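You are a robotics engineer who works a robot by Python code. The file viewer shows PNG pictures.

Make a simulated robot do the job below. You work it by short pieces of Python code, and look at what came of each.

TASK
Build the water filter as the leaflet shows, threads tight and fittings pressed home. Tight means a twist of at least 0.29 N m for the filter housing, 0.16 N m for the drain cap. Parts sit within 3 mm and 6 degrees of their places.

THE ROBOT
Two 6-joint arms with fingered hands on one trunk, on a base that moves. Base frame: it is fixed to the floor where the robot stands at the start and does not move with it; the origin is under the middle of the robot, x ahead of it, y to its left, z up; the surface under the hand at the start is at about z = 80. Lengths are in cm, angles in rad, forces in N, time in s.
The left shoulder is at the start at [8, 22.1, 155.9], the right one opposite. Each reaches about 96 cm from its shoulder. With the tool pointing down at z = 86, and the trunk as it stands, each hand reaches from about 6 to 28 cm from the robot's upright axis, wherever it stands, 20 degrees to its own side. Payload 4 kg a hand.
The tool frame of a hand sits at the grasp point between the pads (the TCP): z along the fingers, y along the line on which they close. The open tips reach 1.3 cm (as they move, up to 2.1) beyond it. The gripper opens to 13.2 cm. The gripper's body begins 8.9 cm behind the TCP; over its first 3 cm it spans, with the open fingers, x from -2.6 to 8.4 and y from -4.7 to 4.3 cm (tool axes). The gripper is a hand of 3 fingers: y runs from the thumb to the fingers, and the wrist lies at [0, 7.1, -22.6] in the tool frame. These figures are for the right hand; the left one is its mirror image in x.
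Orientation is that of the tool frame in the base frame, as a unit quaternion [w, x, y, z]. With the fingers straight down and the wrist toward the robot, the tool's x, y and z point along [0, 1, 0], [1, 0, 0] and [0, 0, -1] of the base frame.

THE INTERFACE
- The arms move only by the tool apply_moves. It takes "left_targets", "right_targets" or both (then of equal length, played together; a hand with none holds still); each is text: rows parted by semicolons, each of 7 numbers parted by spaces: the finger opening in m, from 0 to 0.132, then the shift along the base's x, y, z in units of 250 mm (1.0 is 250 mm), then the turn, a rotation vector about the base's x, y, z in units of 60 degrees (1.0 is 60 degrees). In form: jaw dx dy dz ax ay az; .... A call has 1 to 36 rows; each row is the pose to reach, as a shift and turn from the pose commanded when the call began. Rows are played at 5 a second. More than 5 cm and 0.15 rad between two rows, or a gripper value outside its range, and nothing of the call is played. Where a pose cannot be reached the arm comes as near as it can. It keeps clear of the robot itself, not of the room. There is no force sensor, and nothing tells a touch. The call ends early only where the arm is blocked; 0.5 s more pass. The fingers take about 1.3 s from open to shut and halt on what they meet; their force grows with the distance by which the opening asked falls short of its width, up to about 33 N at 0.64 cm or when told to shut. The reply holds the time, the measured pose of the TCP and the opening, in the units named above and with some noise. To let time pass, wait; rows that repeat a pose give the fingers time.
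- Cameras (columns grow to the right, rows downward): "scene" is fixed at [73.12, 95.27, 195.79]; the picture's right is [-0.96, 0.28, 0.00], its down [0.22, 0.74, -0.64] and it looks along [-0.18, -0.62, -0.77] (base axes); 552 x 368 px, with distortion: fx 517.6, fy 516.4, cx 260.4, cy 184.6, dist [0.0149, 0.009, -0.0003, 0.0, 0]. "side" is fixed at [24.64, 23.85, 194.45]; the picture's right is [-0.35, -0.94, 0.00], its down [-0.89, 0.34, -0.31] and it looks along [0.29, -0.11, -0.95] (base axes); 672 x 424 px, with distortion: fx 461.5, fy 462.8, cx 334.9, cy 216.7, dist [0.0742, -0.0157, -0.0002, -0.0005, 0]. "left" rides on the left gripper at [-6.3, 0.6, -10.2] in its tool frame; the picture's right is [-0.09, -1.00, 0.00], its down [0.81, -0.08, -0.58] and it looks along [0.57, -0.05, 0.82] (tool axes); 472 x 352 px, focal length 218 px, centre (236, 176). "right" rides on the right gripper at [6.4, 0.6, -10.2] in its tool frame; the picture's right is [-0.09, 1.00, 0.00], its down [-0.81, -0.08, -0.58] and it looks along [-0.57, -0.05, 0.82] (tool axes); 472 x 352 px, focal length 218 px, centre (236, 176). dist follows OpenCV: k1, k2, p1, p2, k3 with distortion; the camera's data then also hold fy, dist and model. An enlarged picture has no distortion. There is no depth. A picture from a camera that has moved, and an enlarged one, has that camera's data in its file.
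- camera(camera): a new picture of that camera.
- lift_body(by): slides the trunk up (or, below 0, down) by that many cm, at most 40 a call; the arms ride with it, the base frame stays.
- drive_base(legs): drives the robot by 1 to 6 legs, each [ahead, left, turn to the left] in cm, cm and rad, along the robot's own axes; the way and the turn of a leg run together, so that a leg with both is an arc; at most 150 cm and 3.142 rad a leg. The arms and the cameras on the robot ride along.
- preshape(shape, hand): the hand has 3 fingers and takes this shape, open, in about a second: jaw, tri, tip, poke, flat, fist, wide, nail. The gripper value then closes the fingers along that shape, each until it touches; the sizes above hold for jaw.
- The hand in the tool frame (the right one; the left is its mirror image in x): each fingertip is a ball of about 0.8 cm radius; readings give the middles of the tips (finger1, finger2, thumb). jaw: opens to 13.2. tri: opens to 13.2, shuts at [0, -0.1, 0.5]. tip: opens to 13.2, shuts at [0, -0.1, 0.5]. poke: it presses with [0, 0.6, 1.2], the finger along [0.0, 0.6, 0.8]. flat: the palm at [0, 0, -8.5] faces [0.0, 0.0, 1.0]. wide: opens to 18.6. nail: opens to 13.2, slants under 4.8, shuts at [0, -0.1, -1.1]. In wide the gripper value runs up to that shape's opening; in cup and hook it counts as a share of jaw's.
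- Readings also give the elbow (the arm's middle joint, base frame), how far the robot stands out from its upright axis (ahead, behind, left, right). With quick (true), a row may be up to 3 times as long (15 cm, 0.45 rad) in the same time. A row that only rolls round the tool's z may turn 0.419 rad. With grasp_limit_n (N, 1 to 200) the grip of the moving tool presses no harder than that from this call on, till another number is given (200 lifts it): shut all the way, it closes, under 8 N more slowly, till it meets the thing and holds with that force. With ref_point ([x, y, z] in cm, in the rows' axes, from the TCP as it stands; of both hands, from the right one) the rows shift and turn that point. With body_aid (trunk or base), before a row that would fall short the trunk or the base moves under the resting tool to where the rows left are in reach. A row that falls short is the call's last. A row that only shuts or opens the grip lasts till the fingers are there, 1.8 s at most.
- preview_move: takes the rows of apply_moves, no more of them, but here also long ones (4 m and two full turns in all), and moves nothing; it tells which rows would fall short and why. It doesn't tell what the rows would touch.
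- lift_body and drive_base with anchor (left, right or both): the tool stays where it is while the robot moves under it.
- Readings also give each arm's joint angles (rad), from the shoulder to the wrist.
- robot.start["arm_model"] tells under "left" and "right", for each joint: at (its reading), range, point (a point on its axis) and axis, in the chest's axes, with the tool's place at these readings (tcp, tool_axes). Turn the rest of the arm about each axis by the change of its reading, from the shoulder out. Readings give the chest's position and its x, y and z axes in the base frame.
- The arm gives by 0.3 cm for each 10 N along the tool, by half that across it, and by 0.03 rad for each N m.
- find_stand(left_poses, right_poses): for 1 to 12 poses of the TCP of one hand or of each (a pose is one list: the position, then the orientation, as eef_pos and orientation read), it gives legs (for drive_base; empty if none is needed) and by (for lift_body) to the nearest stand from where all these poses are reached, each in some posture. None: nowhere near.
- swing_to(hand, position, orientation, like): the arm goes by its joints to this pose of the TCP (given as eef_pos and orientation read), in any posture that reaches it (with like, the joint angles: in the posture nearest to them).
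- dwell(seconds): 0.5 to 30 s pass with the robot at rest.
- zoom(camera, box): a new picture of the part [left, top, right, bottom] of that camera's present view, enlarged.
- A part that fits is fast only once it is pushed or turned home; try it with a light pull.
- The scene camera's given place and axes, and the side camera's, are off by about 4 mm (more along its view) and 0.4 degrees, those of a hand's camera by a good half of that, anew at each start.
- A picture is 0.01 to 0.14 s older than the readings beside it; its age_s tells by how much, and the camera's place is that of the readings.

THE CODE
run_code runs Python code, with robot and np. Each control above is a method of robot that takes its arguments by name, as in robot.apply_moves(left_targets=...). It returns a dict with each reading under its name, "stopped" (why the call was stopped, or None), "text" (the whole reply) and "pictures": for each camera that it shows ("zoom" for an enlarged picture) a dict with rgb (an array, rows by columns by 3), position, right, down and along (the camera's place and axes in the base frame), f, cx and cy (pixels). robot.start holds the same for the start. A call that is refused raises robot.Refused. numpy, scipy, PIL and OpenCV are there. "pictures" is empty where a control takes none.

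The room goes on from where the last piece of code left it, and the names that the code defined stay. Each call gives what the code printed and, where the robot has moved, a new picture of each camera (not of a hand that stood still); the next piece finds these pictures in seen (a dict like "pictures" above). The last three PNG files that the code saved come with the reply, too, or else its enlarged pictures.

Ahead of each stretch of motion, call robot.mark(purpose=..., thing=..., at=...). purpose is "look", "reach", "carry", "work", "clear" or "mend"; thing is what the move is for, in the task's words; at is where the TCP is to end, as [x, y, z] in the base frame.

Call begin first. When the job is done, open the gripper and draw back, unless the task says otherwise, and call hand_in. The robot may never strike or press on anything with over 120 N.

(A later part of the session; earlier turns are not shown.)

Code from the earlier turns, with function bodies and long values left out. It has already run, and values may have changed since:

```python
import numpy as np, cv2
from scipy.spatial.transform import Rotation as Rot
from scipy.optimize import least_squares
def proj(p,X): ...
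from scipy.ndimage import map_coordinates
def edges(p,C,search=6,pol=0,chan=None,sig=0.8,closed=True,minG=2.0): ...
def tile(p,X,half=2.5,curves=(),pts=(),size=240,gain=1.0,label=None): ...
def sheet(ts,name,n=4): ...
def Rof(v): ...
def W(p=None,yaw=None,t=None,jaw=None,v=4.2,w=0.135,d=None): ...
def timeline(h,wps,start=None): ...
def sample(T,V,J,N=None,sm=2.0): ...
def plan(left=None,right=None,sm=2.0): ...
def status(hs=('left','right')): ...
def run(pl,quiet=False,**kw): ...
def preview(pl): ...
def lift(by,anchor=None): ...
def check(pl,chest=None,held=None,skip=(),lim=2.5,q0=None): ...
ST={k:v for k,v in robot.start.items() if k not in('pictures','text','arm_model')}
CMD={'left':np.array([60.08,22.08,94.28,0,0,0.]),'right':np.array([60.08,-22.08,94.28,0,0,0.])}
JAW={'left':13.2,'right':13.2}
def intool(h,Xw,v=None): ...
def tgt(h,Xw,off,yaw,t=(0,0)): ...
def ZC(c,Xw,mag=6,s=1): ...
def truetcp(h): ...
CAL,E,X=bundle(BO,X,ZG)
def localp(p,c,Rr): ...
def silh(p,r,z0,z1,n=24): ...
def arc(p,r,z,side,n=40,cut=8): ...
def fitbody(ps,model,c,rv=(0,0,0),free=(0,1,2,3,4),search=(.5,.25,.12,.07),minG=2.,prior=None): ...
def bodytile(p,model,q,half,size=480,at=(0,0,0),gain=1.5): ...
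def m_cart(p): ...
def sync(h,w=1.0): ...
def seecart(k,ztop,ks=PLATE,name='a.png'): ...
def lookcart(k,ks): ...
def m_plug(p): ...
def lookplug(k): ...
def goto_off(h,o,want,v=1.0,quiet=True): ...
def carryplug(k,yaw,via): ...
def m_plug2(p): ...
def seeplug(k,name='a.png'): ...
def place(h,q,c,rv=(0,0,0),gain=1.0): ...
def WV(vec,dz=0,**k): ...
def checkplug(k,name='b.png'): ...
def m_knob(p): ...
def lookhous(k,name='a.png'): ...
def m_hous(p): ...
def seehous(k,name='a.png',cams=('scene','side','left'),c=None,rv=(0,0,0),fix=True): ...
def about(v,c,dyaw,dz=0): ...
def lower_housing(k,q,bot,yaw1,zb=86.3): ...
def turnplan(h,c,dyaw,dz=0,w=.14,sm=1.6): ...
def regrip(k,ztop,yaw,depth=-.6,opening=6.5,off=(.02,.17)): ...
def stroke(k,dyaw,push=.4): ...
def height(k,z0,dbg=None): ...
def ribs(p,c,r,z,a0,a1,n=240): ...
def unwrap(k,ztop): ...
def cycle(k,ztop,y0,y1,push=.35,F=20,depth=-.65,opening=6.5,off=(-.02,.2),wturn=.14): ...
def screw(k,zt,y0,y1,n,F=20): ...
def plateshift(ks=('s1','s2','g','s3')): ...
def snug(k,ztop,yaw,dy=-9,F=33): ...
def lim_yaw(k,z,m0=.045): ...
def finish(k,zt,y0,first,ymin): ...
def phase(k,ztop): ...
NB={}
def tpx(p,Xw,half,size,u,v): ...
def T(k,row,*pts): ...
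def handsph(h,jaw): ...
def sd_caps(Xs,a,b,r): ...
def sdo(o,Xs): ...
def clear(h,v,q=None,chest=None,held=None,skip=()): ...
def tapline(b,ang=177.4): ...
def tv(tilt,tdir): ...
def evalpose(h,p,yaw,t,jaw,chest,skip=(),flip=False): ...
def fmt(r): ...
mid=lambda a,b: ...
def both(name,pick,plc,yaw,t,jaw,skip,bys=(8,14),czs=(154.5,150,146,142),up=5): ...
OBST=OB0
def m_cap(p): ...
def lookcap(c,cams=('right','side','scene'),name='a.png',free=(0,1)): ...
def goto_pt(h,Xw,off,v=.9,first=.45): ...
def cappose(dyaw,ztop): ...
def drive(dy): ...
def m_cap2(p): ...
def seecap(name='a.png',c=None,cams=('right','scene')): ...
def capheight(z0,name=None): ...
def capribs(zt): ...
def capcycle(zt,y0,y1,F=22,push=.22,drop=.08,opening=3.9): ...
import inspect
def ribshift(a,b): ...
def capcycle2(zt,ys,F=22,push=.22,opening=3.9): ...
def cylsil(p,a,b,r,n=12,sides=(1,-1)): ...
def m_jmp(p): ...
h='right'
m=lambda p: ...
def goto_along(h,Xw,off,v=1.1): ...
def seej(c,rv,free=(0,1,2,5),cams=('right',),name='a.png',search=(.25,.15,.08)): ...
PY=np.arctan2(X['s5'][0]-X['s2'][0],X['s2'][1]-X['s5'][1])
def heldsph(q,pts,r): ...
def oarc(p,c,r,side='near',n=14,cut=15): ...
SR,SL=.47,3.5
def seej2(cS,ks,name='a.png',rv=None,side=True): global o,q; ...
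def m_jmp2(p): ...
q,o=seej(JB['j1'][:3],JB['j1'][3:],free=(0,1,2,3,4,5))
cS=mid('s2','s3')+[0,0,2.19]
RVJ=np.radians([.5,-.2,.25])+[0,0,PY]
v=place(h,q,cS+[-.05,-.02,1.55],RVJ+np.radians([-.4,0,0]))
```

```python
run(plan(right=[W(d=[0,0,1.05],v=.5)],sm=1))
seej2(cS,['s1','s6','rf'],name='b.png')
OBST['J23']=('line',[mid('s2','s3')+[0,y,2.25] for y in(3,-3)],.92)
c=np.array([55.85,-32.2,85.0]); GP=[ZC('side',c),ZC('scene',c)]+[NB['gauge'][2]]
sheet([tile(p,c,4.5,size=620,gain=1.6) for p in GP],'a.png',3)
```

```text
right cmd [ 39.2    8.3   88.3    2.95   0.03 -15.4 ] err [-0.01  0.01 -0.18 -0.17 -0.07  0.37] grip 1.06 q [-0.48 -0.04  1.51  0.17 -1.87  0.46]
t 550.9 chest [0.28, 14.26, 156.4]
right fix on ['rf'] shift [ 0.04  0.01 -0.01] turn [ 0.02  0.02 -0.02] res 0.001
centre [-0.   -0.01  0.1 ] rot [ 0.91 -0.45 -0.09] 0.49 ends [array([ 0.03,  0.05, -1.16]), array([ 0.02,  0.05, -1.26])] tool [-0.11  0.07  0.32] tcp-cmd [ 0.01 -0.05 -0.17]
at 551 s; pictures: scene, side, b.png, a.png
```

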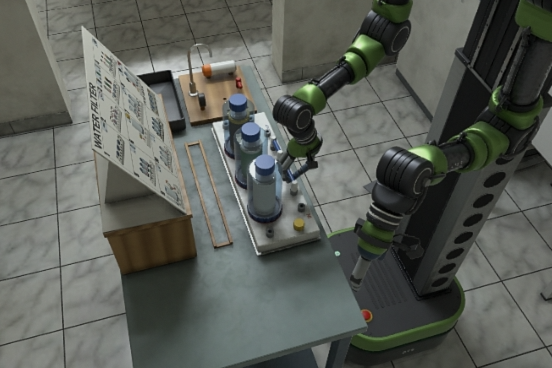

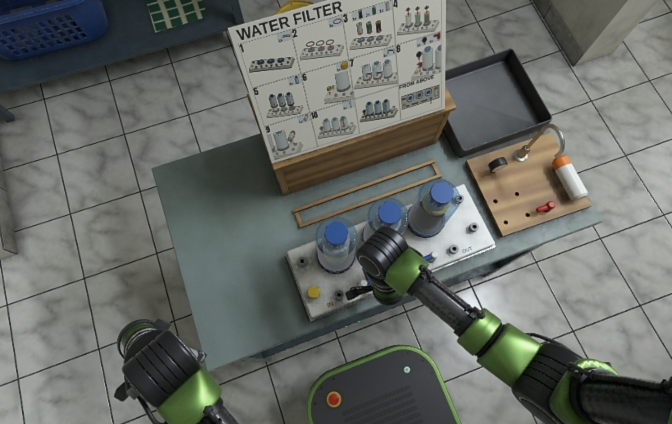

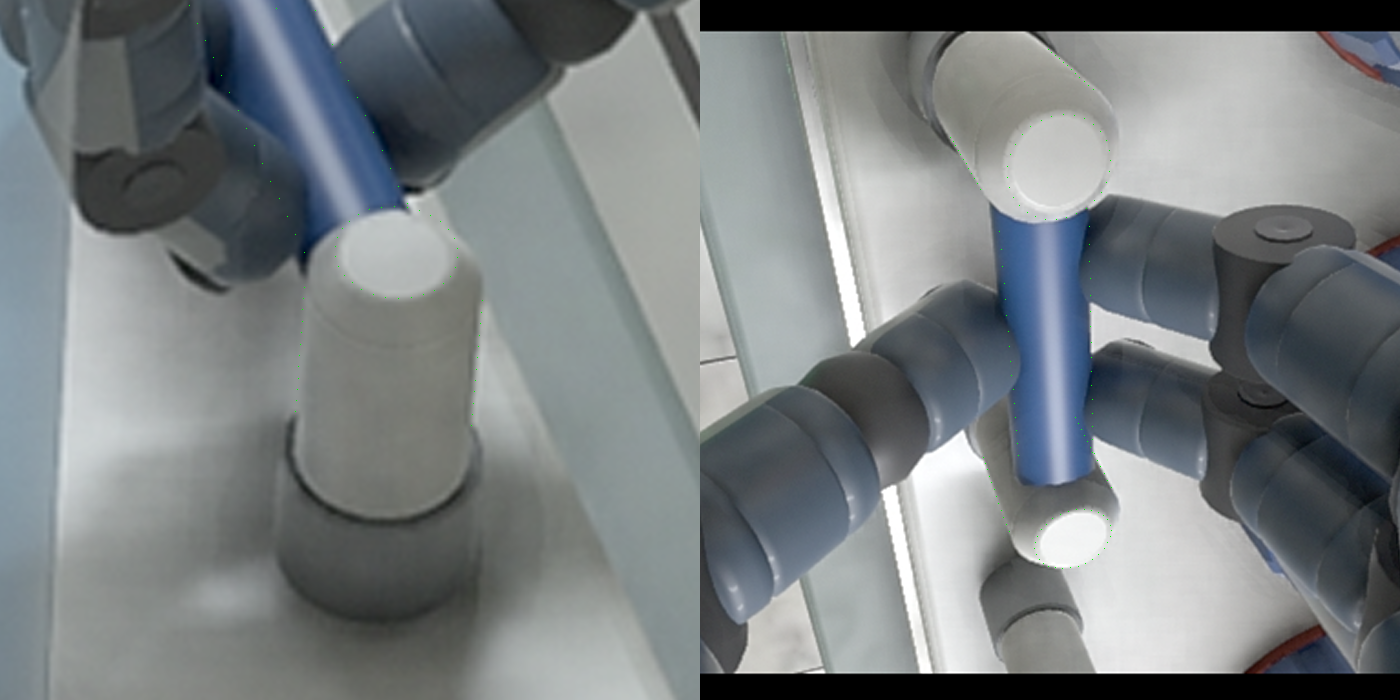

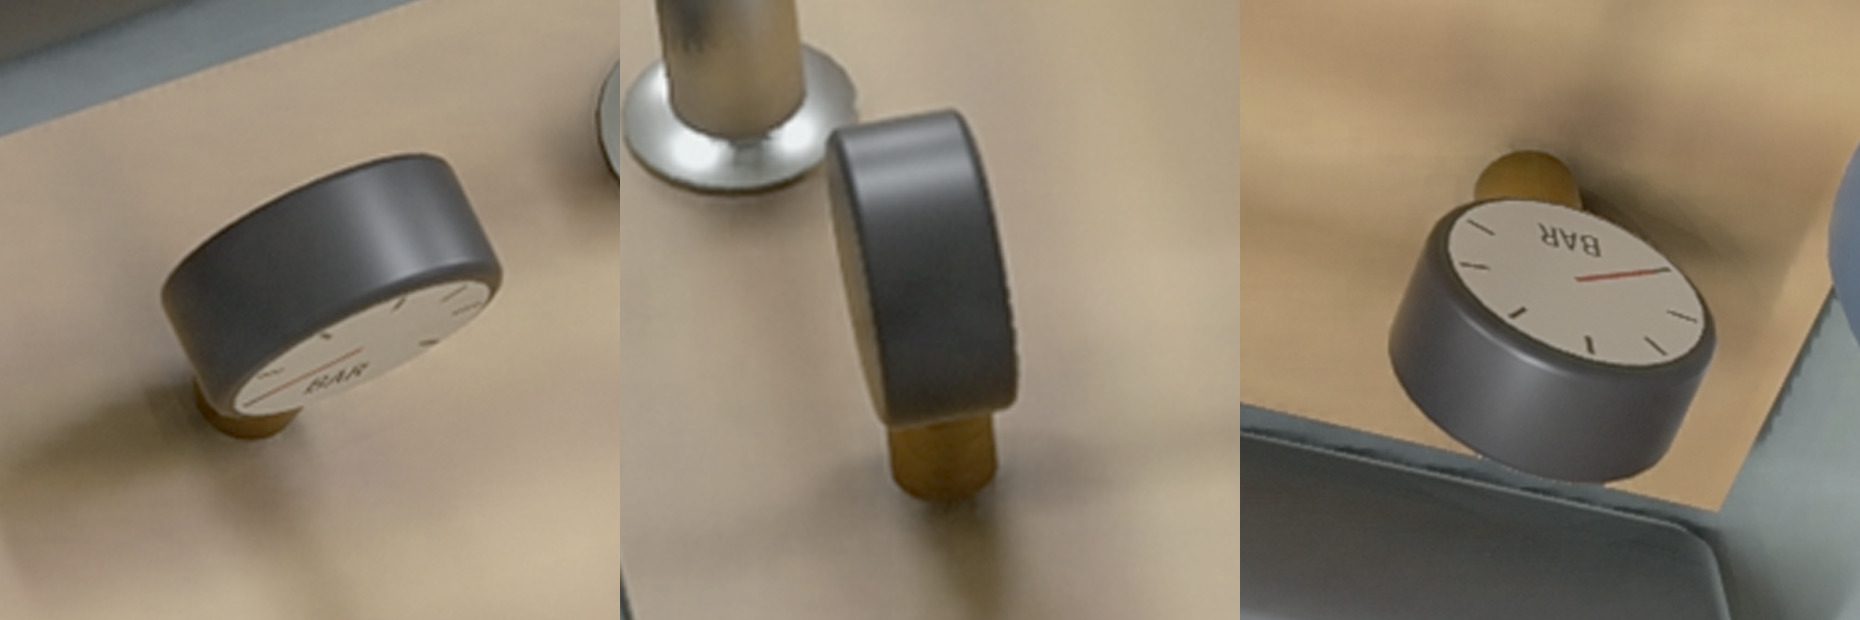

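```python
def fitgen(ps,model,x0,free,search=(.25,.15,.08,.05),minG=2.0):
    """model(p,x) -> list of world curves"""
    x=np.array(x0,float)
    for s in search:
        E=[]
        for p in ps:
            cs=model(p,x); dep=np.linalg.norm(cs[0].mean(0)-p['position']); k=p['f']/dep
            g=cv2.GaussianBlur(p['rgb'].astype('float32'),(0,0),max(1.,k*.012)); 
            for j,cw in enumerate(cs):
                uv=proj(p,cw); t=np.gradient(uv,axis=0); t/=np.linalg.norm(t,axis=1)[:,None]+1e-9; n=np.c_[-t[:,1],t[:,0]]
                ds=np.linspace(-s*k,s*k,41); P=uv[:,None]+n[:,None]*ds[None,:,None]
                I=np.stack([map_coordinates(g[...,c],[P[...,1]-.5,P[...,0]-.5],order=1,mode='nearest') for c in range(3)],-1)
                G=np.linalg.norm(np.gradient(I,axis=1),axis=2)/(ds[1]-ds[0]); i=G.argmax(1); ok=(G.max(1)*k*.02>minG)&(i>0)&(i<40)
                E.append((p,j,uv+n*ds[i][:,None],n,ok,k))
        def f(v):
            w=x.copy(); w[free]=v; out=[]; cache={}
            for p,j,e,n,ok,k in E:
                if id(p) not in cache: cache[id(p)]=model(p,w)
                out.append((((proj(p,cache[id(p)][j])-e)*n).sum(1)/k)[ok])
            return np.r_[np.concatenate(out),(v-np.array(x0,float)[free])*.02]
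        r=least_squares(f,x[free],loss='cauchy',f_scale=.025); x[free]=r.x
    return x,round(float(np.mean(np.abs(r.fun)<.035)),2)
import cv2
def posed(fn):
    def model(p,x):
        R=Rot.from_rotvec(x[3:6]).as_matrix(); pl_={'position':(p['position']-x[:3])@R}
        return [np.array(c)@R.T+x[:3] for c in fn(pl_,x[6:])]
    return model
def xcirc(x0,r,a0=0,a1=360,n=60,z=0):
    a=np.radians(np.linspace(a0,a1,n)); return np.c_[np.full(n,x0),r*np.cos(a),z+r*np.sin(a)]
def g_shape(p,s):
    rd,rc,t,rn,xf=s; cp=p['position']; o=[]
    if cp[0]<-1.5: o.append(xcirc(-xf,rd))
    o+=cylsil(p,[-t+.25,0,0],[t-.25,0,0],rc,10)
    a=np.degrees(np.arctan2(cp[2],cp[1])); o.append(xcirc((t-.08)*(1 if cp[0]<0 else -1),rc-.03,a-60,a+60,24))
    if cp[1]>70: o+=cylsil(p,[0,0,-3.05],[0,0,-3.65],rn,10)
    return o
mg=posed(g_shape)
xg,s=fitgen(GP,mg,[55.85,-32.22,85.74,0,0,-.02,2.0,2.25,1.0,.8,1.02],[0,1,2,5,6,7,8,9,10]); print(np.round(xg,3),np.degrees(xg[5]),s)
def gtile(p,model,x,half,size=620,at=(0,0,0),gain=1.5): return tile(p,x[:3]+np.array(at),half,curves=model(p,x),size=size,gain=gain)
sheet([gtile(p,mg,xg,4.5) for p in GP],'a.png',3)
```

```text
Traceback (most recent call last):
  File "code144", line 40, in <module>
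    xg,s=fitgen(GP,mg,[55.85,-32.22,85.74,0,0,-.02,2.0,2.25,1.0,.8,1.02],[0,1,2,5,6,7,8,9,10]); print(np.round(xg,3),np.degrees(xg[5]),s)
         ~~~~~~^^^^^^^^^^^^^^^^^^^^^^^^^^^^^^^^^^^^^^^^^^^^^^^^^^^^^^^^^^^^^^^^^^^^^^^^^^^^^^^
  File "code144", line 22, in fitgen
    r=least_squares(f,x[free],loss='cauchy',f_scale=.025); x[free]=r.x
  File "code144", line 20, in f
    out.append((((proj(p,cache[id(p)][j])-e)*n).sum(1)/k)[ok])
                  ~~~~~~~~~~~~~~~~~~~~~~~^~
ValueError: operands could not be broadcast together with shapes (60,2) (10,2)
at 551 s; pictures: none, as the robot has not moved
```

```python
def fitgen(ps,model,x0,free,search=(.25,.15,.08,.05),minG=2.0):
    x=np.array(x0,float); x00=x.copy()
    for s in search:
        E=[]
        for p in ps:
            cs=model(p,x,x); dep=np.linalg.norm(cs[0].mean(0)-p['position']); k=p['f']/dep
            g=cv2.GaussianBlur(p['rgb'].astype('float32'),(0,0),max(1.,k*.012))
            for j,cw in enumerate(cs):
                uv=proj(p,cw); t=np.gradient(uv,axis=0); t/=np.linalg.norm(t,axis=1)[:,None]+1e-9; n=np.c_[-t[:,1],t[:,0]]
                ds=np.linspace(-s*k,s*k,41); P=uv[:,None]+n[:,None]*ds[None,:,None]
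                I=np.stack([map_coordinates(g[...,c],[P[...,1]+PXO,P[...,0]+PXO],order=1,mode='nearest') for c in range(3)],-1)
                G=np.linalg.norm(np.gradient(I,axis=1),axis=2)/(ds[1]-ds[0]); i=G.argmax(1); ok=(G.max(1)*k*.02>minG)&(i>0)&(i<40)
                E.append((p,j,uv+n*ds[i][:,None],n,ok,k))
        def f(v):
            w=x.copy(); w[free]+=v; out=[]; cache={}
            for p,j,e,n,ok,k in E:
                if id(p) not in cache: cache[id(p)]=model(p,w,x)
                out.append((((proj(p,cache[id(p)][j])-e)*n).sum(1)/k)[ok])
            return np.r_[np.concatenate(out),(w-x00)[free]*.02]
        r=least_squares(f,np.zeros(len(free)),loss='cauchy',f_scale=.025,x_scale=.05,diff_step=None); x[free]+=r.x
    return x,round(float(np.mean(np.abs(r.fun)<.035)),2)
PXO=-.5
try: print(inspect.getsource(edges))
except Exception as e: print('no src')
def posed(fn):
    def model(p,x,xr=None):
        xr=x if xr is None else xr
        R=Rot.from_rotvec(x[3:6]).as_matrix(); R0=Rot.from_rotvec(xr[3:6]).as_matrix(); pl_={'position':(p['position']-xr[:3])@R0}
        return [np.array(c)@R.T+x[:3] for c in fn(pl_,x[6:])]
    return model
mg=posed(g_shape)
xg,s=fitgen(GP,mg,[55.85,-32.22,85.74,0,0,-.02,2.0,2.25,1.0,.8,1.02],[0,1,2,5,6,7,8,9,10]); print(np.round(xg,3),np.degrees(xg[5]),s)
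def gtile(p,model,x,half,size=620,at=(0,0,0),gain=1.5): return tile(p,x[:3]+np.array(at),half,curves=model(p,x),size=size,gain=gain)
sheet([gtile(p,mg,xg,4.5) for p in GP],'a.png',3)
```

```text
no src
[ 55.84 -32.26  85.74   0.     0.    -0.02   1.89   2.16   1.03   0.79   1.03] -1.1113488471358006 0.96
at 551 s; pictures: a.png
```

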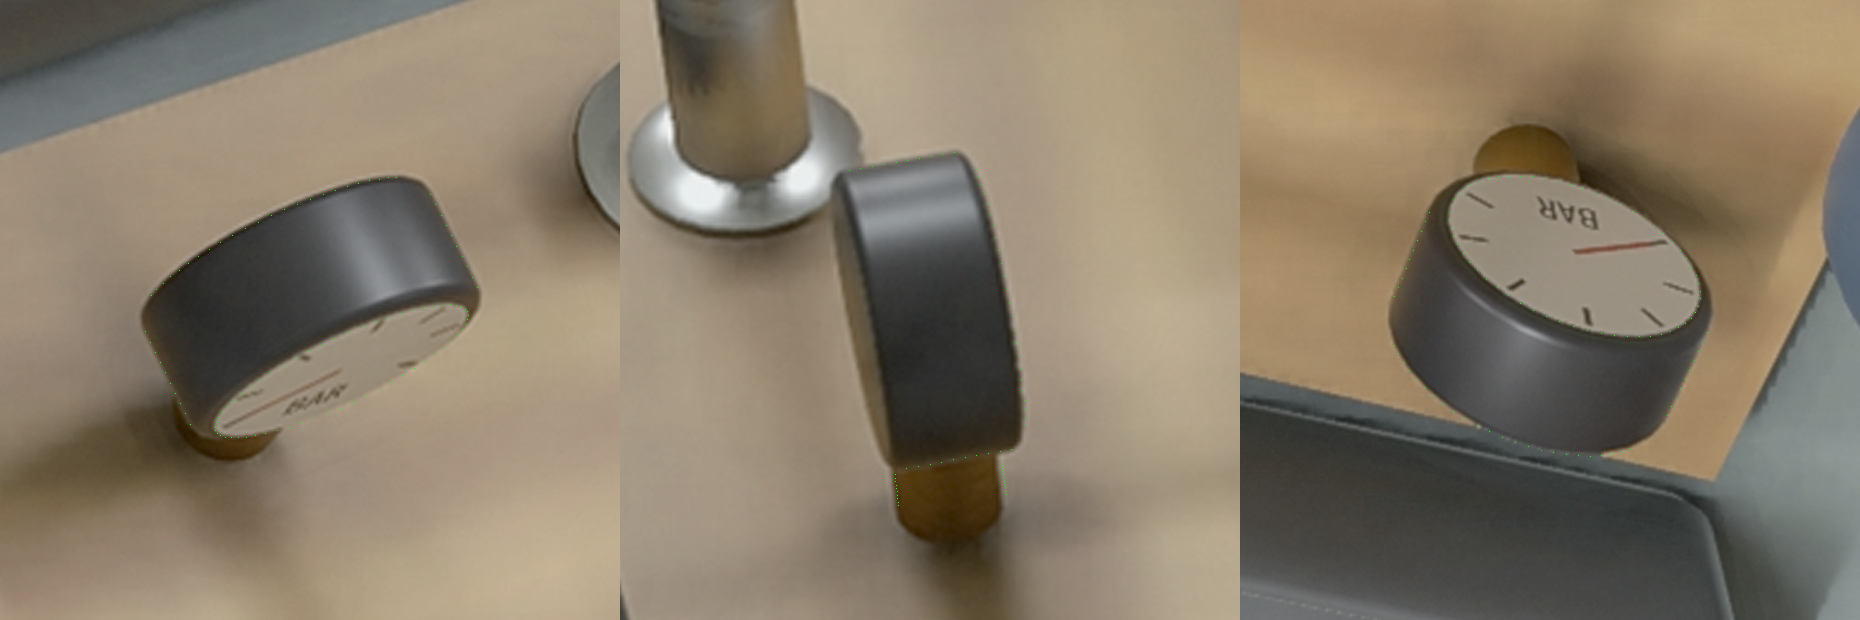

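```python
ch=np.array(ST['chest position']); GC=xg[:3].copy(); GS=X['g']+[0,0,3.85]
for cz in(156.5,158.5):
  for ty in(0,-6,-12,-18):
    s='cz %.1f ty %3d '%(cz,ty)
    for tx in(15,0,-10,-20,-30):
        rs=[evalpose('right',tgt(h,c+[0,0,dz],[0,.1,.45],0,(tx,ty)),0,(tx,ty),3.2,[.2,14.1,cz],('gauge','g')) for c,dz in((GC,0),(GC,3),(GS,0),(GS,2.3))]
        s+=' | %3d '%tx+('   ---      ' if any(r is None for r in rs) else '%.2f %.2f %4.1f %-4s'%(min(rs[0][0],rs[1][0]),min(rs[2][0],rs[3][0]),min(r[1] for r in rs),min(rs,key=lambda r:r[1])[2]))
    print(s)
```

```text
cz 156.5 ty   0  |  15    ---       |   0    ---       | -10    ---       | -20    ---       | -30    ---      
cz 156.5 ty  -6  |  15    ---       |   0    ---       | -10    ---       | -20    ---       | -30    ---      
cz 156.5 ty -12  |  15    ---       |   0    ---       | -10 0.13 0.21  2.5 H1   | -20    ---       | -30    ---      
cz 156.5 ty -18  |  15    ---       |   0 0.30 0.24  0.8 H1   | -10 0.38 0.23  2.5 H1   | -20    ---       | -30    ---      
cz 158.5 ty   0  |  15    ---       |   0    ---       | -10    ---       | -20    ---       | -30    ---      
cz 158.5 ty  -6  |  15    ---       |   0    ---       | -10    ---       | -20    ---       | -30    ---      
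cz 158.5 ty -12  |  15    ---       |   0    ---       | -10    ---       | -20    ---       | -30    ---      
cz 158.5 ty -18  |  15    ---       |   0    ---       | -10 0.24 0.31  2.5 H1   | -20    ---       | -30    ---
at 551 s; pictures: none, as the robot has not moved
```

```python
def ev(c,dz,yaw,t,jaw,cz,skip,off=(0,.1,.45),by=14.1,bx=.2):
    return evalpose('right',tgt(h,np.array(c)+[0,0,dz],off,yaw,t),yaw,t,jaw,[bx,by,cz],skip)
F=lambda rs:' -- ' if any(r is None for r in rs) else '%4.2f'%min(r[0] for r in rs)
for cz in(156.5,154,151,148):
  for ty in(0,-5,-10,-15):
    s='cz %.1f ty %3d '%(cz,ty)
    for tx in(0,-5,-10,-15,-20,-30):
        a=[ev(GC,dz,0,(tx,ty),3.2,cz,('gauge','g')) for dz in(0,3)]; b=[ev(GS,dz,0,(tx,ty),3.2,cz,('gauge','g')) for dz in(0,2.3)]
        s+=' | %3d %s %s %s'%(tx,F(a),F(b),'    ' if b[0] is None else '%4.1f'%b[0][1])
    print(s)
```

```text
cz 156.5 ty   0  |   0  --   --       |  -5  --   --       | -10  --   --       | -15  --   --       | -20  --   --       | -30  --   --      
cz 156.5 ty  -5  |   0  --  0.17  0.7 |  -5  --  0.05  1.8 | -10  --   --       | -15  --   --       | -20  --   --       | -30  --   --      
cz 156.5 ty -10  |   0  --  0.19  0.6 |  -5  --  0.19  1.7 | -10  --  0.19  2.5 | -15  --   --       | -20  --   --       | -30  --   --      
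cz 156.5 ty -15  |   0 0.10 0.22  0.7 |  -5 0.25 0.21  1.7 | -10 0.33 0.21  2.5 | -15 0.36 0.21  2.6 | -20 0.36  --       | -30 0.28  --      
cz 154.0 ty   0  |   0  --  0.07  0.7 |  -5  --   --       | -10  --   --       | -15  --   --       | -20  --   --       | -30  --   --      
cz 154.0 ty  -5  |   0  --  0.08  0.7 |  -5  --  0.08  1.8 | -10  --  0.10  2.5 | -15  --   --       | -20  --   --       | -30  --   --      
cz 154.0 ty -10  |   0 0.11 0.10  0.6 |  -5 0.23 0.09  1.7 | -10 0.23 0.10  2.5 | -15 0.24 0.12  2.6 | -20 0.24  --       | -30 0.27  --      
cz 154.0 ty -15  |   0 0.25 0.14  0.7 |  -5 0.25 0.12  1.7 | -10 0.26 0.12  2.5 | -15 0.27 0.12  2.6 | -20 0.28 0.15  2.6 | -30 0.31  --      
cz 151.0 ty   0  |   0  --  -0.04  0.7 |  -5  --  -0.03  1.7 | -10  --  -0.01  2.5 | -15  --   --       | -20  --   --       | -30  --   --      
cz 151.0 ty  -5  |   0 0.11 -0.02  0.7 |  -5 0.10 -0.03  1.8 | -10 0.10 -0.02  2.5 | -15 0.10 -0.00  2.5 | -20 0.11  --       | -30 0.14  --      
cz 151.0 ty -10  |   0 0.11 0.01  0.6 |  -5 0.11 -0.00  1.7 | -10 0.12 -0.01  2.5 | -15 0.13 -0.00  2.6 | -20 0.14 0.02  2.6 | -30 0.17  --      
cz 151.0 ty -15  |   0 0.14 0.05  0.7 |  -5 0.15 0.03  1.7 | -10 0.16 0.02  2.5 | -15 0.17 0.02  2.6 | -20 0.19 0.02  2.6 | -30 0.22  --      
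cz 148.0 ty   0  |   0 -0.00 -0.13  0.7 |  -5 -0.01 -0.14  1.7 | -10 -0.02 -0.13  2.5 | -15 -0.01 -0.11  2.5 | -20 -0.01  --       | -30 0.02  --      
cz 148.0 ty  -5  |   0 -0.01 -0.11  0.7 |  -5 -0.01 -0.12  1.8 | -10 -0.00 -0.12  2.5 | -15 0.00 -0.12  2.5 | -20 0.02 -0.09  2.6 | -30 0.04  --      
cz 148.0 ty -10  |   0 0.01 -0.08  0.6 |  -5 0.02 -0.09  1.7 | -10 0.03 -0.10  2.5 | -15 0.04 -0.10  2.6 | -20 0.05 -0.10  2.6 | -30 0.08  --      
cz 148.0 ty -15  |   0 0.04 -0.04  0.7 |  -5 0.05 -0.06  1.7 | -10 0.07 -0.07  2.5 | -15 0.09 -0.08  2.6 | -20 0.10 -0.08  2.6 | -30 0.14 -0.04  2.7
at 551 s; pictures: none, as the robot has not moved
```

```python
TG=np.array([-8.,-13.]); YG=-1.1
# yaw such that the pinch line, seen from above, is square to the faces
for y in np.arange(-4,3,.5):
    Ry=Rof([0,0,0,y,*TG]); print(y,np.round(np.degrees(np.arctan2(Ry[1,1],Ry[0,1])),2),'tool x . face normal %.2f'%np.degrees(Ry[:,0]@[np.cos(xg[5]),np.sin(xg[5]),0]),end=' | ')
print()
for ty in(-13,-10,-7,-4): print(ty,F([ev(GC,dz,YG,(-8,ty),3.2,156.5,('gauge','g')) for dz in(0,3)]),F([ev(GS,dz,1.1,(-8,ty),3.2,156.5,('gauge','g')) for dz in(0,2.3)]))
```

```text
-4.0 -3.15 tool x . face normal 3.69 | -3.5 -2.64 tool x . face normal 3.21 | -3.0 -2.13 tool x . face normal 2.72 | -2.5 -1.62 tool x . face normal 2.24 | -2.0 -1.11 tool x . face normal 1.75 | -1.5 -0.6 tool x . face normal 1.26 | -1.0 -0.09 tool x . face normal 0.78 | -0.5 0.42 tool x . face normal 0.29 | 0.0 0.93 tool x . face normal -0.20 | 0.5 1.43 tool x . face normal -0.69 | 1.0 1.94 tool x . face normal -1.17 | 1.5 2.45 tool x . face normal -1.66 | 2.0 2.96 tool x . face normal -2.15 | 2.5 3.46 tool x . face normal -2.63 | 
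-13 0.18 0.20
-10  --  0.19
-7  --   -- 
-4  --   --
at 551 s; pictures: none, as the robot has not moved
```

```python
TG=np.array([-8.,-9.]); YG=-.5; offG=np.array([0,.08,.45])
Ry=Rof([0,0,0,YG,*TG]); print(np.degrees(Ry[:,0]@[np.cos(xg[5]),np.sin(xg[5]),0]))
for ty in(-9,-6,-3): print(ty,F([ev(GC,dz,YG,(-8,ty),3.2,154.4,('gauge','g')) for dz in(0,3)]),F([ev(GS,dz,1.1,(-8,ty),3.2,154.4,('gauge','g')) for dz in(0,2.3)]))
OBST['gauge']=('box',[54.8,-34.4,82],[56.9,-30.1,87.9])
pg=tgt(h,GC,offG,YG,TG); ph=pg-Ry[:,2]*4.8+[0,0,2]
c0=CMD[h].copy(); c0[2]-=.12; st=np.r_[c0,2.4]
wps=[W(c0[:3]+[-.7,0,2.6],2,tv(21,180),v=2),W([37.8,5,92.3],1,tv(26,180)),W([38,-12,92.5],0,tv(26,180),jaw=3.3),W([42,-27,93],YG,(-3,-22)),W(ph+[-3.5,0,.6],YG,TG+[0,-3],v=3.5),W(ph,YG,TG,v=2)]
pl={h:sample(*timeline(h,wps,st))}; check(pl); preview(pl); print([round(min(clear(h,v)[0][k][0] for k in('J23','J45')),2) for v in pl[h][:9]])
```

```text
0.01907208740739834
-9 0.19 0.10
-6  --  0.10
-3  --   -- 
right rows 17 ikerr 0.00 margin 0.09 (row 12 joint 4) maxdq 0.17 qend [ 0.39  0.51  0.89 -0.31 -1.86 -0.35] {'s2': (2.3, 0, 20), 'J23': (0.1, 0, 0)}
arm-arm 26.4
every row is in reach
right fingertips at the last pose, as now bent (base frame): [[56.3, -30.5, 92.5], [56.2, -32.8, 92.8], [53.9, -31.6, 92.4]]
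[np.float64(0.13), np.float64(0.84), np.float64(2.09), np.float64(3.64), np.float64(2.98), np.float64(2.97), np.float64(4.07), np.float64(6.72), np.float64(10.26)]
at 551 s; pictures: scene, side
```

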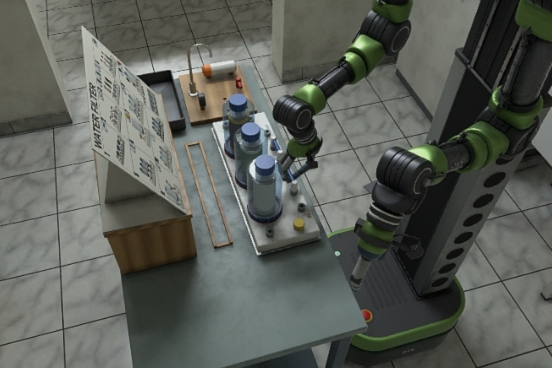

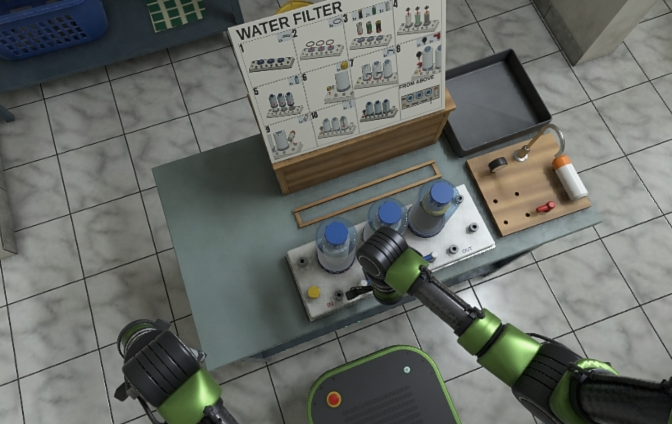

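```python
robot.mark(purpose='clear',thing='second jumper link',at=list(np.round(c0[:3]+[-.7,0,2.6],1)))
run({h:np.array([st])},quiet=True)
robot.mark(purpose='reach',thing='gauge',at=list(np.round(pg,1)))
run(pl); lift(-2); status()
def seeg(x,cams=('right',),free=(0,1,2,5),name='a.png',model=None,search=(.3,.15,.08,.05),half=4.5,at=(0,0,0),mag=2.2):
    model=mg if model is None else model
    ps=[ZC(cc,x[:3]+np.array(at),mag if cc=='right' else 6) for cc in cams]; x,s=fitgen(ps,model,x,list(free),search=search)
    o=intool(h,x[:3],np.r_[truetcp(h),CMD[h][3:]]); print('pose',np.round(x[:3],2),np.round(np.degrees(x[3:6]),2),s,'in tool',o,'tcp-cmd',truetcp(h)-CMD[h][:3])
    sheet([gtile(p,model,x,half,at=at) for p in ps],name,3); return x,o
x1,o=seeg(xg); print(x1[:3]-GC)
```

```text
right cmd [ 54.94 -31.53  92.87  -0.5   -8.    -9.  ] err [ 0.02 -0.13 -0.13  0.01  0.17 -0.06] grip 3.49 q [ 0.38  0.49  0.93 -0.31 -1.87 -0.35]
t 556.5 chest [0.3, 13.98, 156.43]
left cmd [  38.07   50.11  104.   -139.1     0.      0.  ] err [ 0.06 -0.19 -0.35 -0.19  0.    0.  ] grip 7.24 q [ 0.36 -0.29  2.23 -0.23 -1.28 -2.8 ]
right cmd [ 54.94 -31.53  90.87  -0.5   -8.    -9.  ] err [ 0.22  0.01 -0.01  0.01  0.17 -0.06] grip 3.49 q [ 0.38  0.49  0.92 -0.31 -1.87 -0.35]
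t 557.4 chest [0.28, 13.98, 154.42]
left cmd [  38.07   50.11  104.   -139.1     0.      0.  ] err [ 0.06 -0.19 -0.35 -0.19  0.    0.  ] grip 7.24 q [ 0.36 -0.29  2.23 -0.23 -1.28 -2.8 ]
right cmd [ 54.94 -31.53  90.87  -0.5   -8.    -9.  ] err [ 0.22  0.01 -0.01  0.01  0.17 -0.06] grip 3.49 q [ 0.38  0.49  0.92 -0.31 -1.87 -0.35]
t 557.4 chest [0.28, 13.98, 154.42]
pose [ 55.84 -32.25  85.78] [ 0.    0.   -1.49] 0.99 in tool [0.08 0.1  5.2 ] tcp-cmd [-0.02 -0.08 -0.  ]
[-0.    0.01  0.03]
at 557 s; pictures: scene, right, left, side, a.png
```

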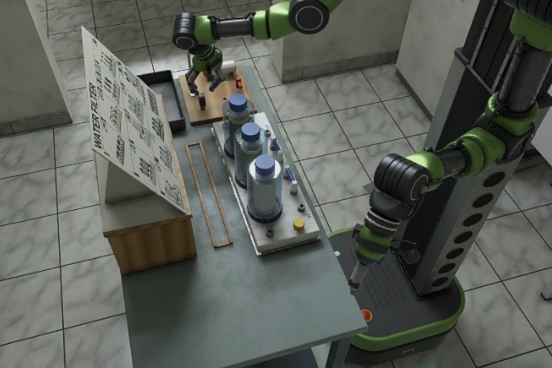

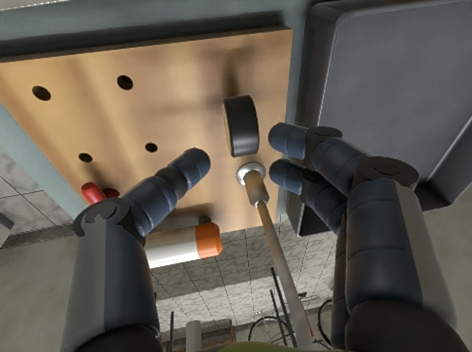

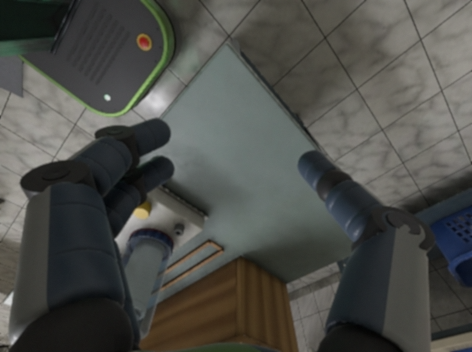

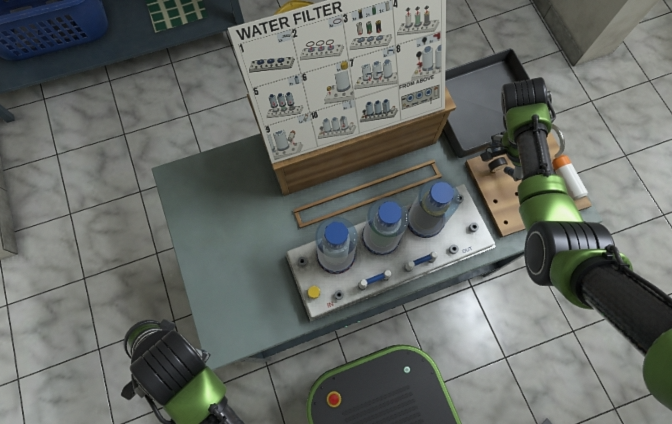

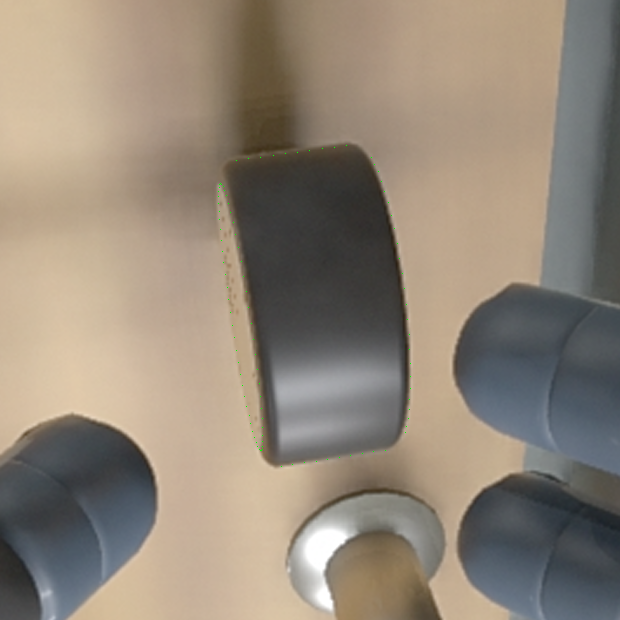

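```python
goto_pt(h,x1[:3],offG,v=1.2,first=.3)
x1,o=seeg(x1,name='b.png')
d=Rof(CMD[h])@np.clip(o-offG,-.2,.2); v=CMD[h].copy(); v[:3]+=d; print(d)
run({h:np.array([np.r_[v,JAW[h]],np.r_[v,0]])},quiet=True,grasp_limit_n=28)
x1,o=seeg(x1,cams=('right','scene'),free=(0,1,2,3,4,5)); status(); print(ST['right_fingertips'])
```

```text
pose [ 55.85 -32.18  85.75] [ 0.    0.   -1.84] 0.96 in tool [0.08 0.08 0.3 ] tcp-cmd [ 0.02 -0.1  -0.17]
[-0.02  0.1   0.14]
pose [ 55.81 -31.99  86.04] [15.03 -3.09 -1.49] 0.97 in tool [0.12 0.01 0.23] tcp-cmd [ 0.07 -0.06 -0.06]
left cmd [  38.07   50.11  104.   -139.1     0.      0.  ] err [ 0.08 -0.2  -0.36 -0.19  0.    0.  ] grip 7.24 q [ 0.36 -0.29  2.23 -0.23 -1.28 -2.8 ]
right cmd [ 55.69 -32.01  86.34  -0.5   -8.    -9.  ] err [-0.03 -0.03  0.07  0.01  0.17 -0.06] grip 1.95 q [ 0.39  0.62  0.55 -0.3  -1.64 -0.28]
t 560.8 chest [0.29, 13.95, 154.42]
[[1.19, 1.66, 0.37], [-1.18, 1.55, 0.44], [-0.01, -1.47, 0.23]]
at 561 s; pictures: scene, right, side, b.png, a.png
```

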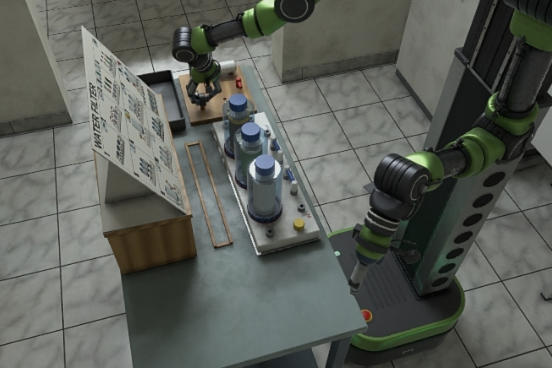

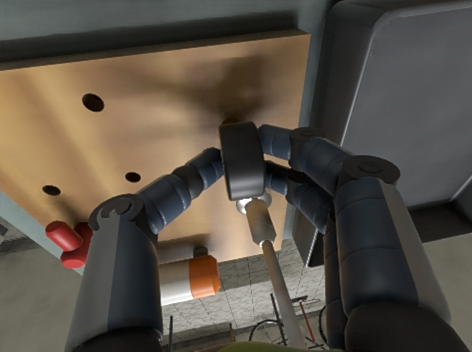

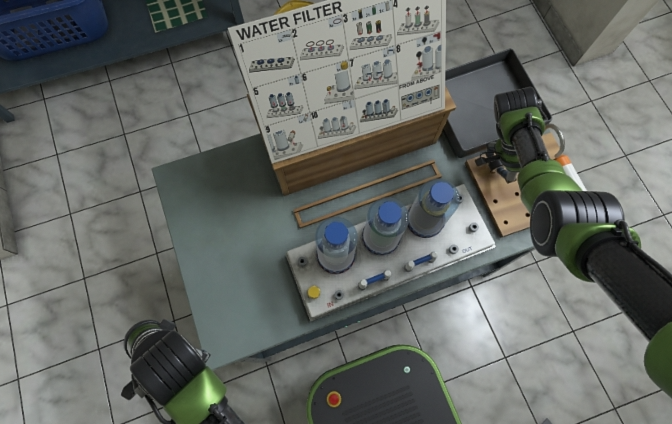

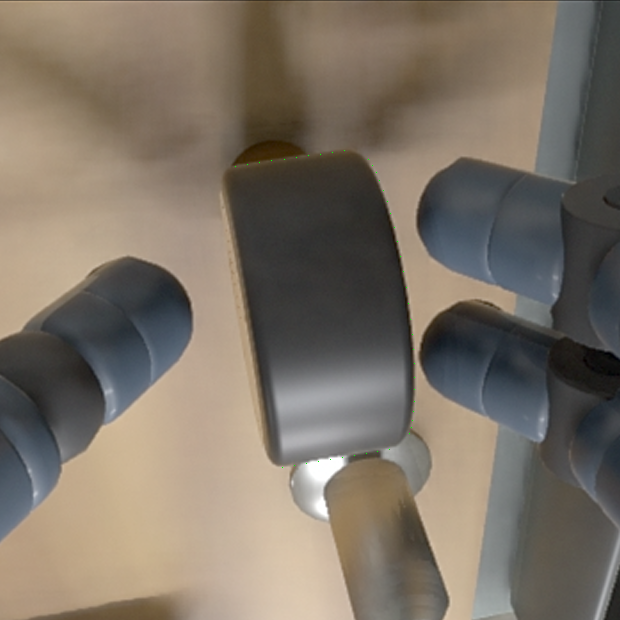

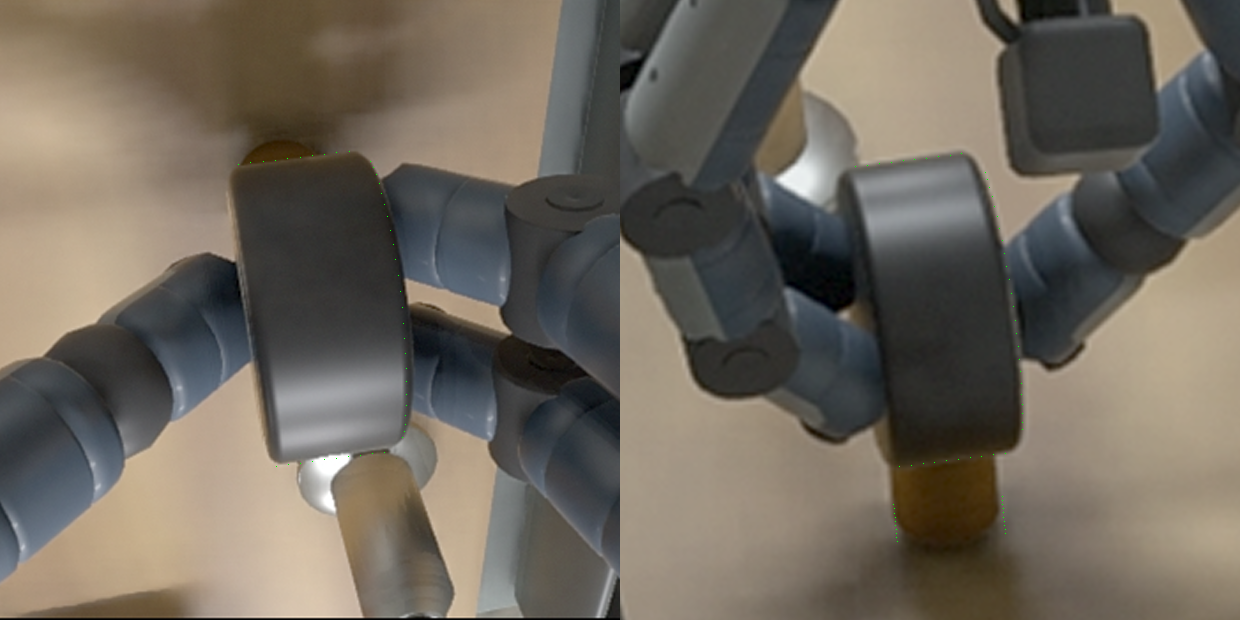

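```python
GSTEM=False
def g_shape(p,s):
    rd,rc,t,rn,xf=s[:5]; cp=p['position']; o=[]; D=np.linalg.norm(cp)
    if cp[0]/D<-.2: o.append(xcirc(-xf,rd))
    o+=cylsil(p,[-t+.3,0,0],[t-.3,0,0],rc,10)
    a=np.degrees(np.arctan2(cp[2],cp[1])); w=50 if D<40 else 60
    if abs(cp[0])>1.3: o.append(xcirc((t-.08)*(1 if cp[0]<0 else -1),rc-.03,a-w,a+w,24))
    if D<40 and abs(cp[0])<=1.3: o+=[xcirc(sg*(t-.05),rc-.08,a-w,a+w,16) for sg in(1,-1)]
    if cp[1]>40: o+=cylsil(p,[0,0,-3.05],[0,0,-3.55],rn,10)
    o.append(oarc(p,[0,0,-s[5]],rn-.03,n=16,cut=35))
    if GSTEM and cp[1]>40: o+=cylsil(p,[0,0,-4.35],[0,0,-4.85],SR,8)+[oarc(p,[0,0,-s[6]],SR-.05)]
    return o
mg=posed(g_shape)
xg2,s=fitgen(GP,mg,np.r_[xg,3.7,5.06],[0,1,2,5,11]); print(np.round(xg2,3),s); xg=xg2
x1=np.r_[x1[:3],0,x1[4:6],xg[6:]]
x1,o=seeg(x1,cams=('right','scene'),free=(0,1,2,3,4,5),at=(0,0,-1))
```

```text
[ 55.84 -32.26  85.74   0.     0.    -0.02   1.89   2.16   1.03   0.79   1.03   3.84   5.06] 0.95
pose [ 55.82 -32.02  86.01] [-0.7  -0.93 -1.91] 0.85 in tool [0.1  0.01 0.27] tcp-cmd [ 0.07 -0.06 -0.06]
at 561 s; pictures: a.png
```

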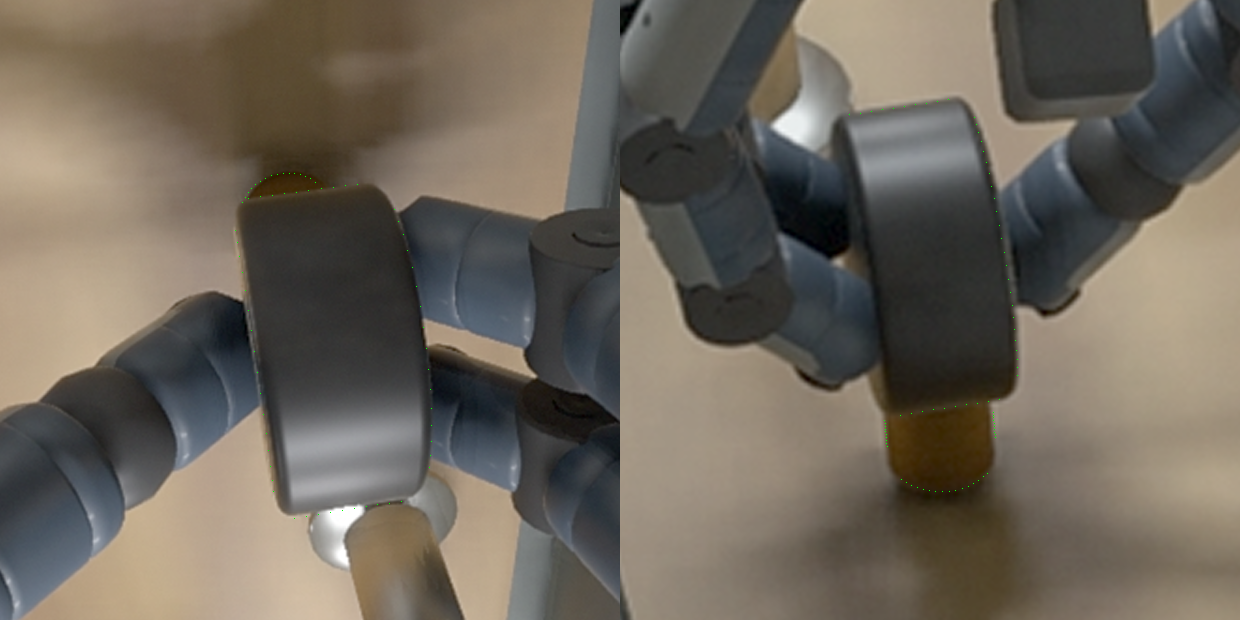

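```python
x1,o=seeg(x1,cams=('right','scene','side'),free=(0,1,2,3,4,5),at=(0,0,-1),search=(.25,.12,.08,.05))
OBST.pop('gauge',None)
HG=heldsph(x1[:6],[[0,1.1,0],[0,-1.1,0],[0,0,-1.1],[0,0,-3],[0,0,-4.6]],np.array([1.3,1.3,1.3,.8,.5]))
qq=x1[:6].copy(); qq[:3]-=truetcp(h)-CMD[h][:3]
GS=X['g']+[0,0,3.84]
vh=place(h,qq,GS+[0,0,2.4],(0,0,PY)); print(vh)
c0=CMD[h].copy()
wps=[W(d=[0,0,.8],v=.7),W(d=[0,0,1.4],v=1.1),W(c0[:3]+[-.5,0,4.3],v=2.2),W([43,-28,93],0,(-4,-22),v=3.8),W([34.5,-15,93.3],0,(0,-29)),W([34,10,93.3],0,(0,-29)),W([36.5,23,93.6],1,(-4,-25)),W([43,25.2,93.4],1,(-7,-17)),W(vh[:3]+[-1,.8,.7],vh[3],vh[4:6]+[0,-1],v=3),WV(vh,v=1.5)]
pl=plan(right=wps); check(pl,held=HG,lim=3); preview(pl)
```

```text
pose [ 55.76 -32.23  85.81] [-0.01 -1.33 -1.52] 0.9 in tool [-0.09 -0.08  0.49] tcp-cmd [ 0.07 -0.06 -0.06]
[49.76 22.79 92.27  2.25 -7.6  -8.03]
right rows 27 ikerr 0.00 margin 0.06 (row 23 joint 4) maxdq 0.26 qend [-0.64  0.6   0.77  0.23 -1.91  0.67] {'table': (0.9, 0, 42), 'plate': (2.7, 26, 42), 'board': (-1.2, 0, 42), 's1': (2.9, 19, 42), 'g': (1.1, 26, 42), 'H1': (1.5, 26, 39), 'dr': (2.1, 21, 42), 'J45': (2.1, 13, 42), 'J23': (2.1, 17, 42)}
arm-arm 11.0
every row is in reach
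right fingertips at the last pose, as now bent (base frame): [[51.4, 24.0, 92.0], [51.4, 21.6, 92.2], [48.4, 22.7, 91.9]]
at 561 s; pictures: scene, side, a.png
```

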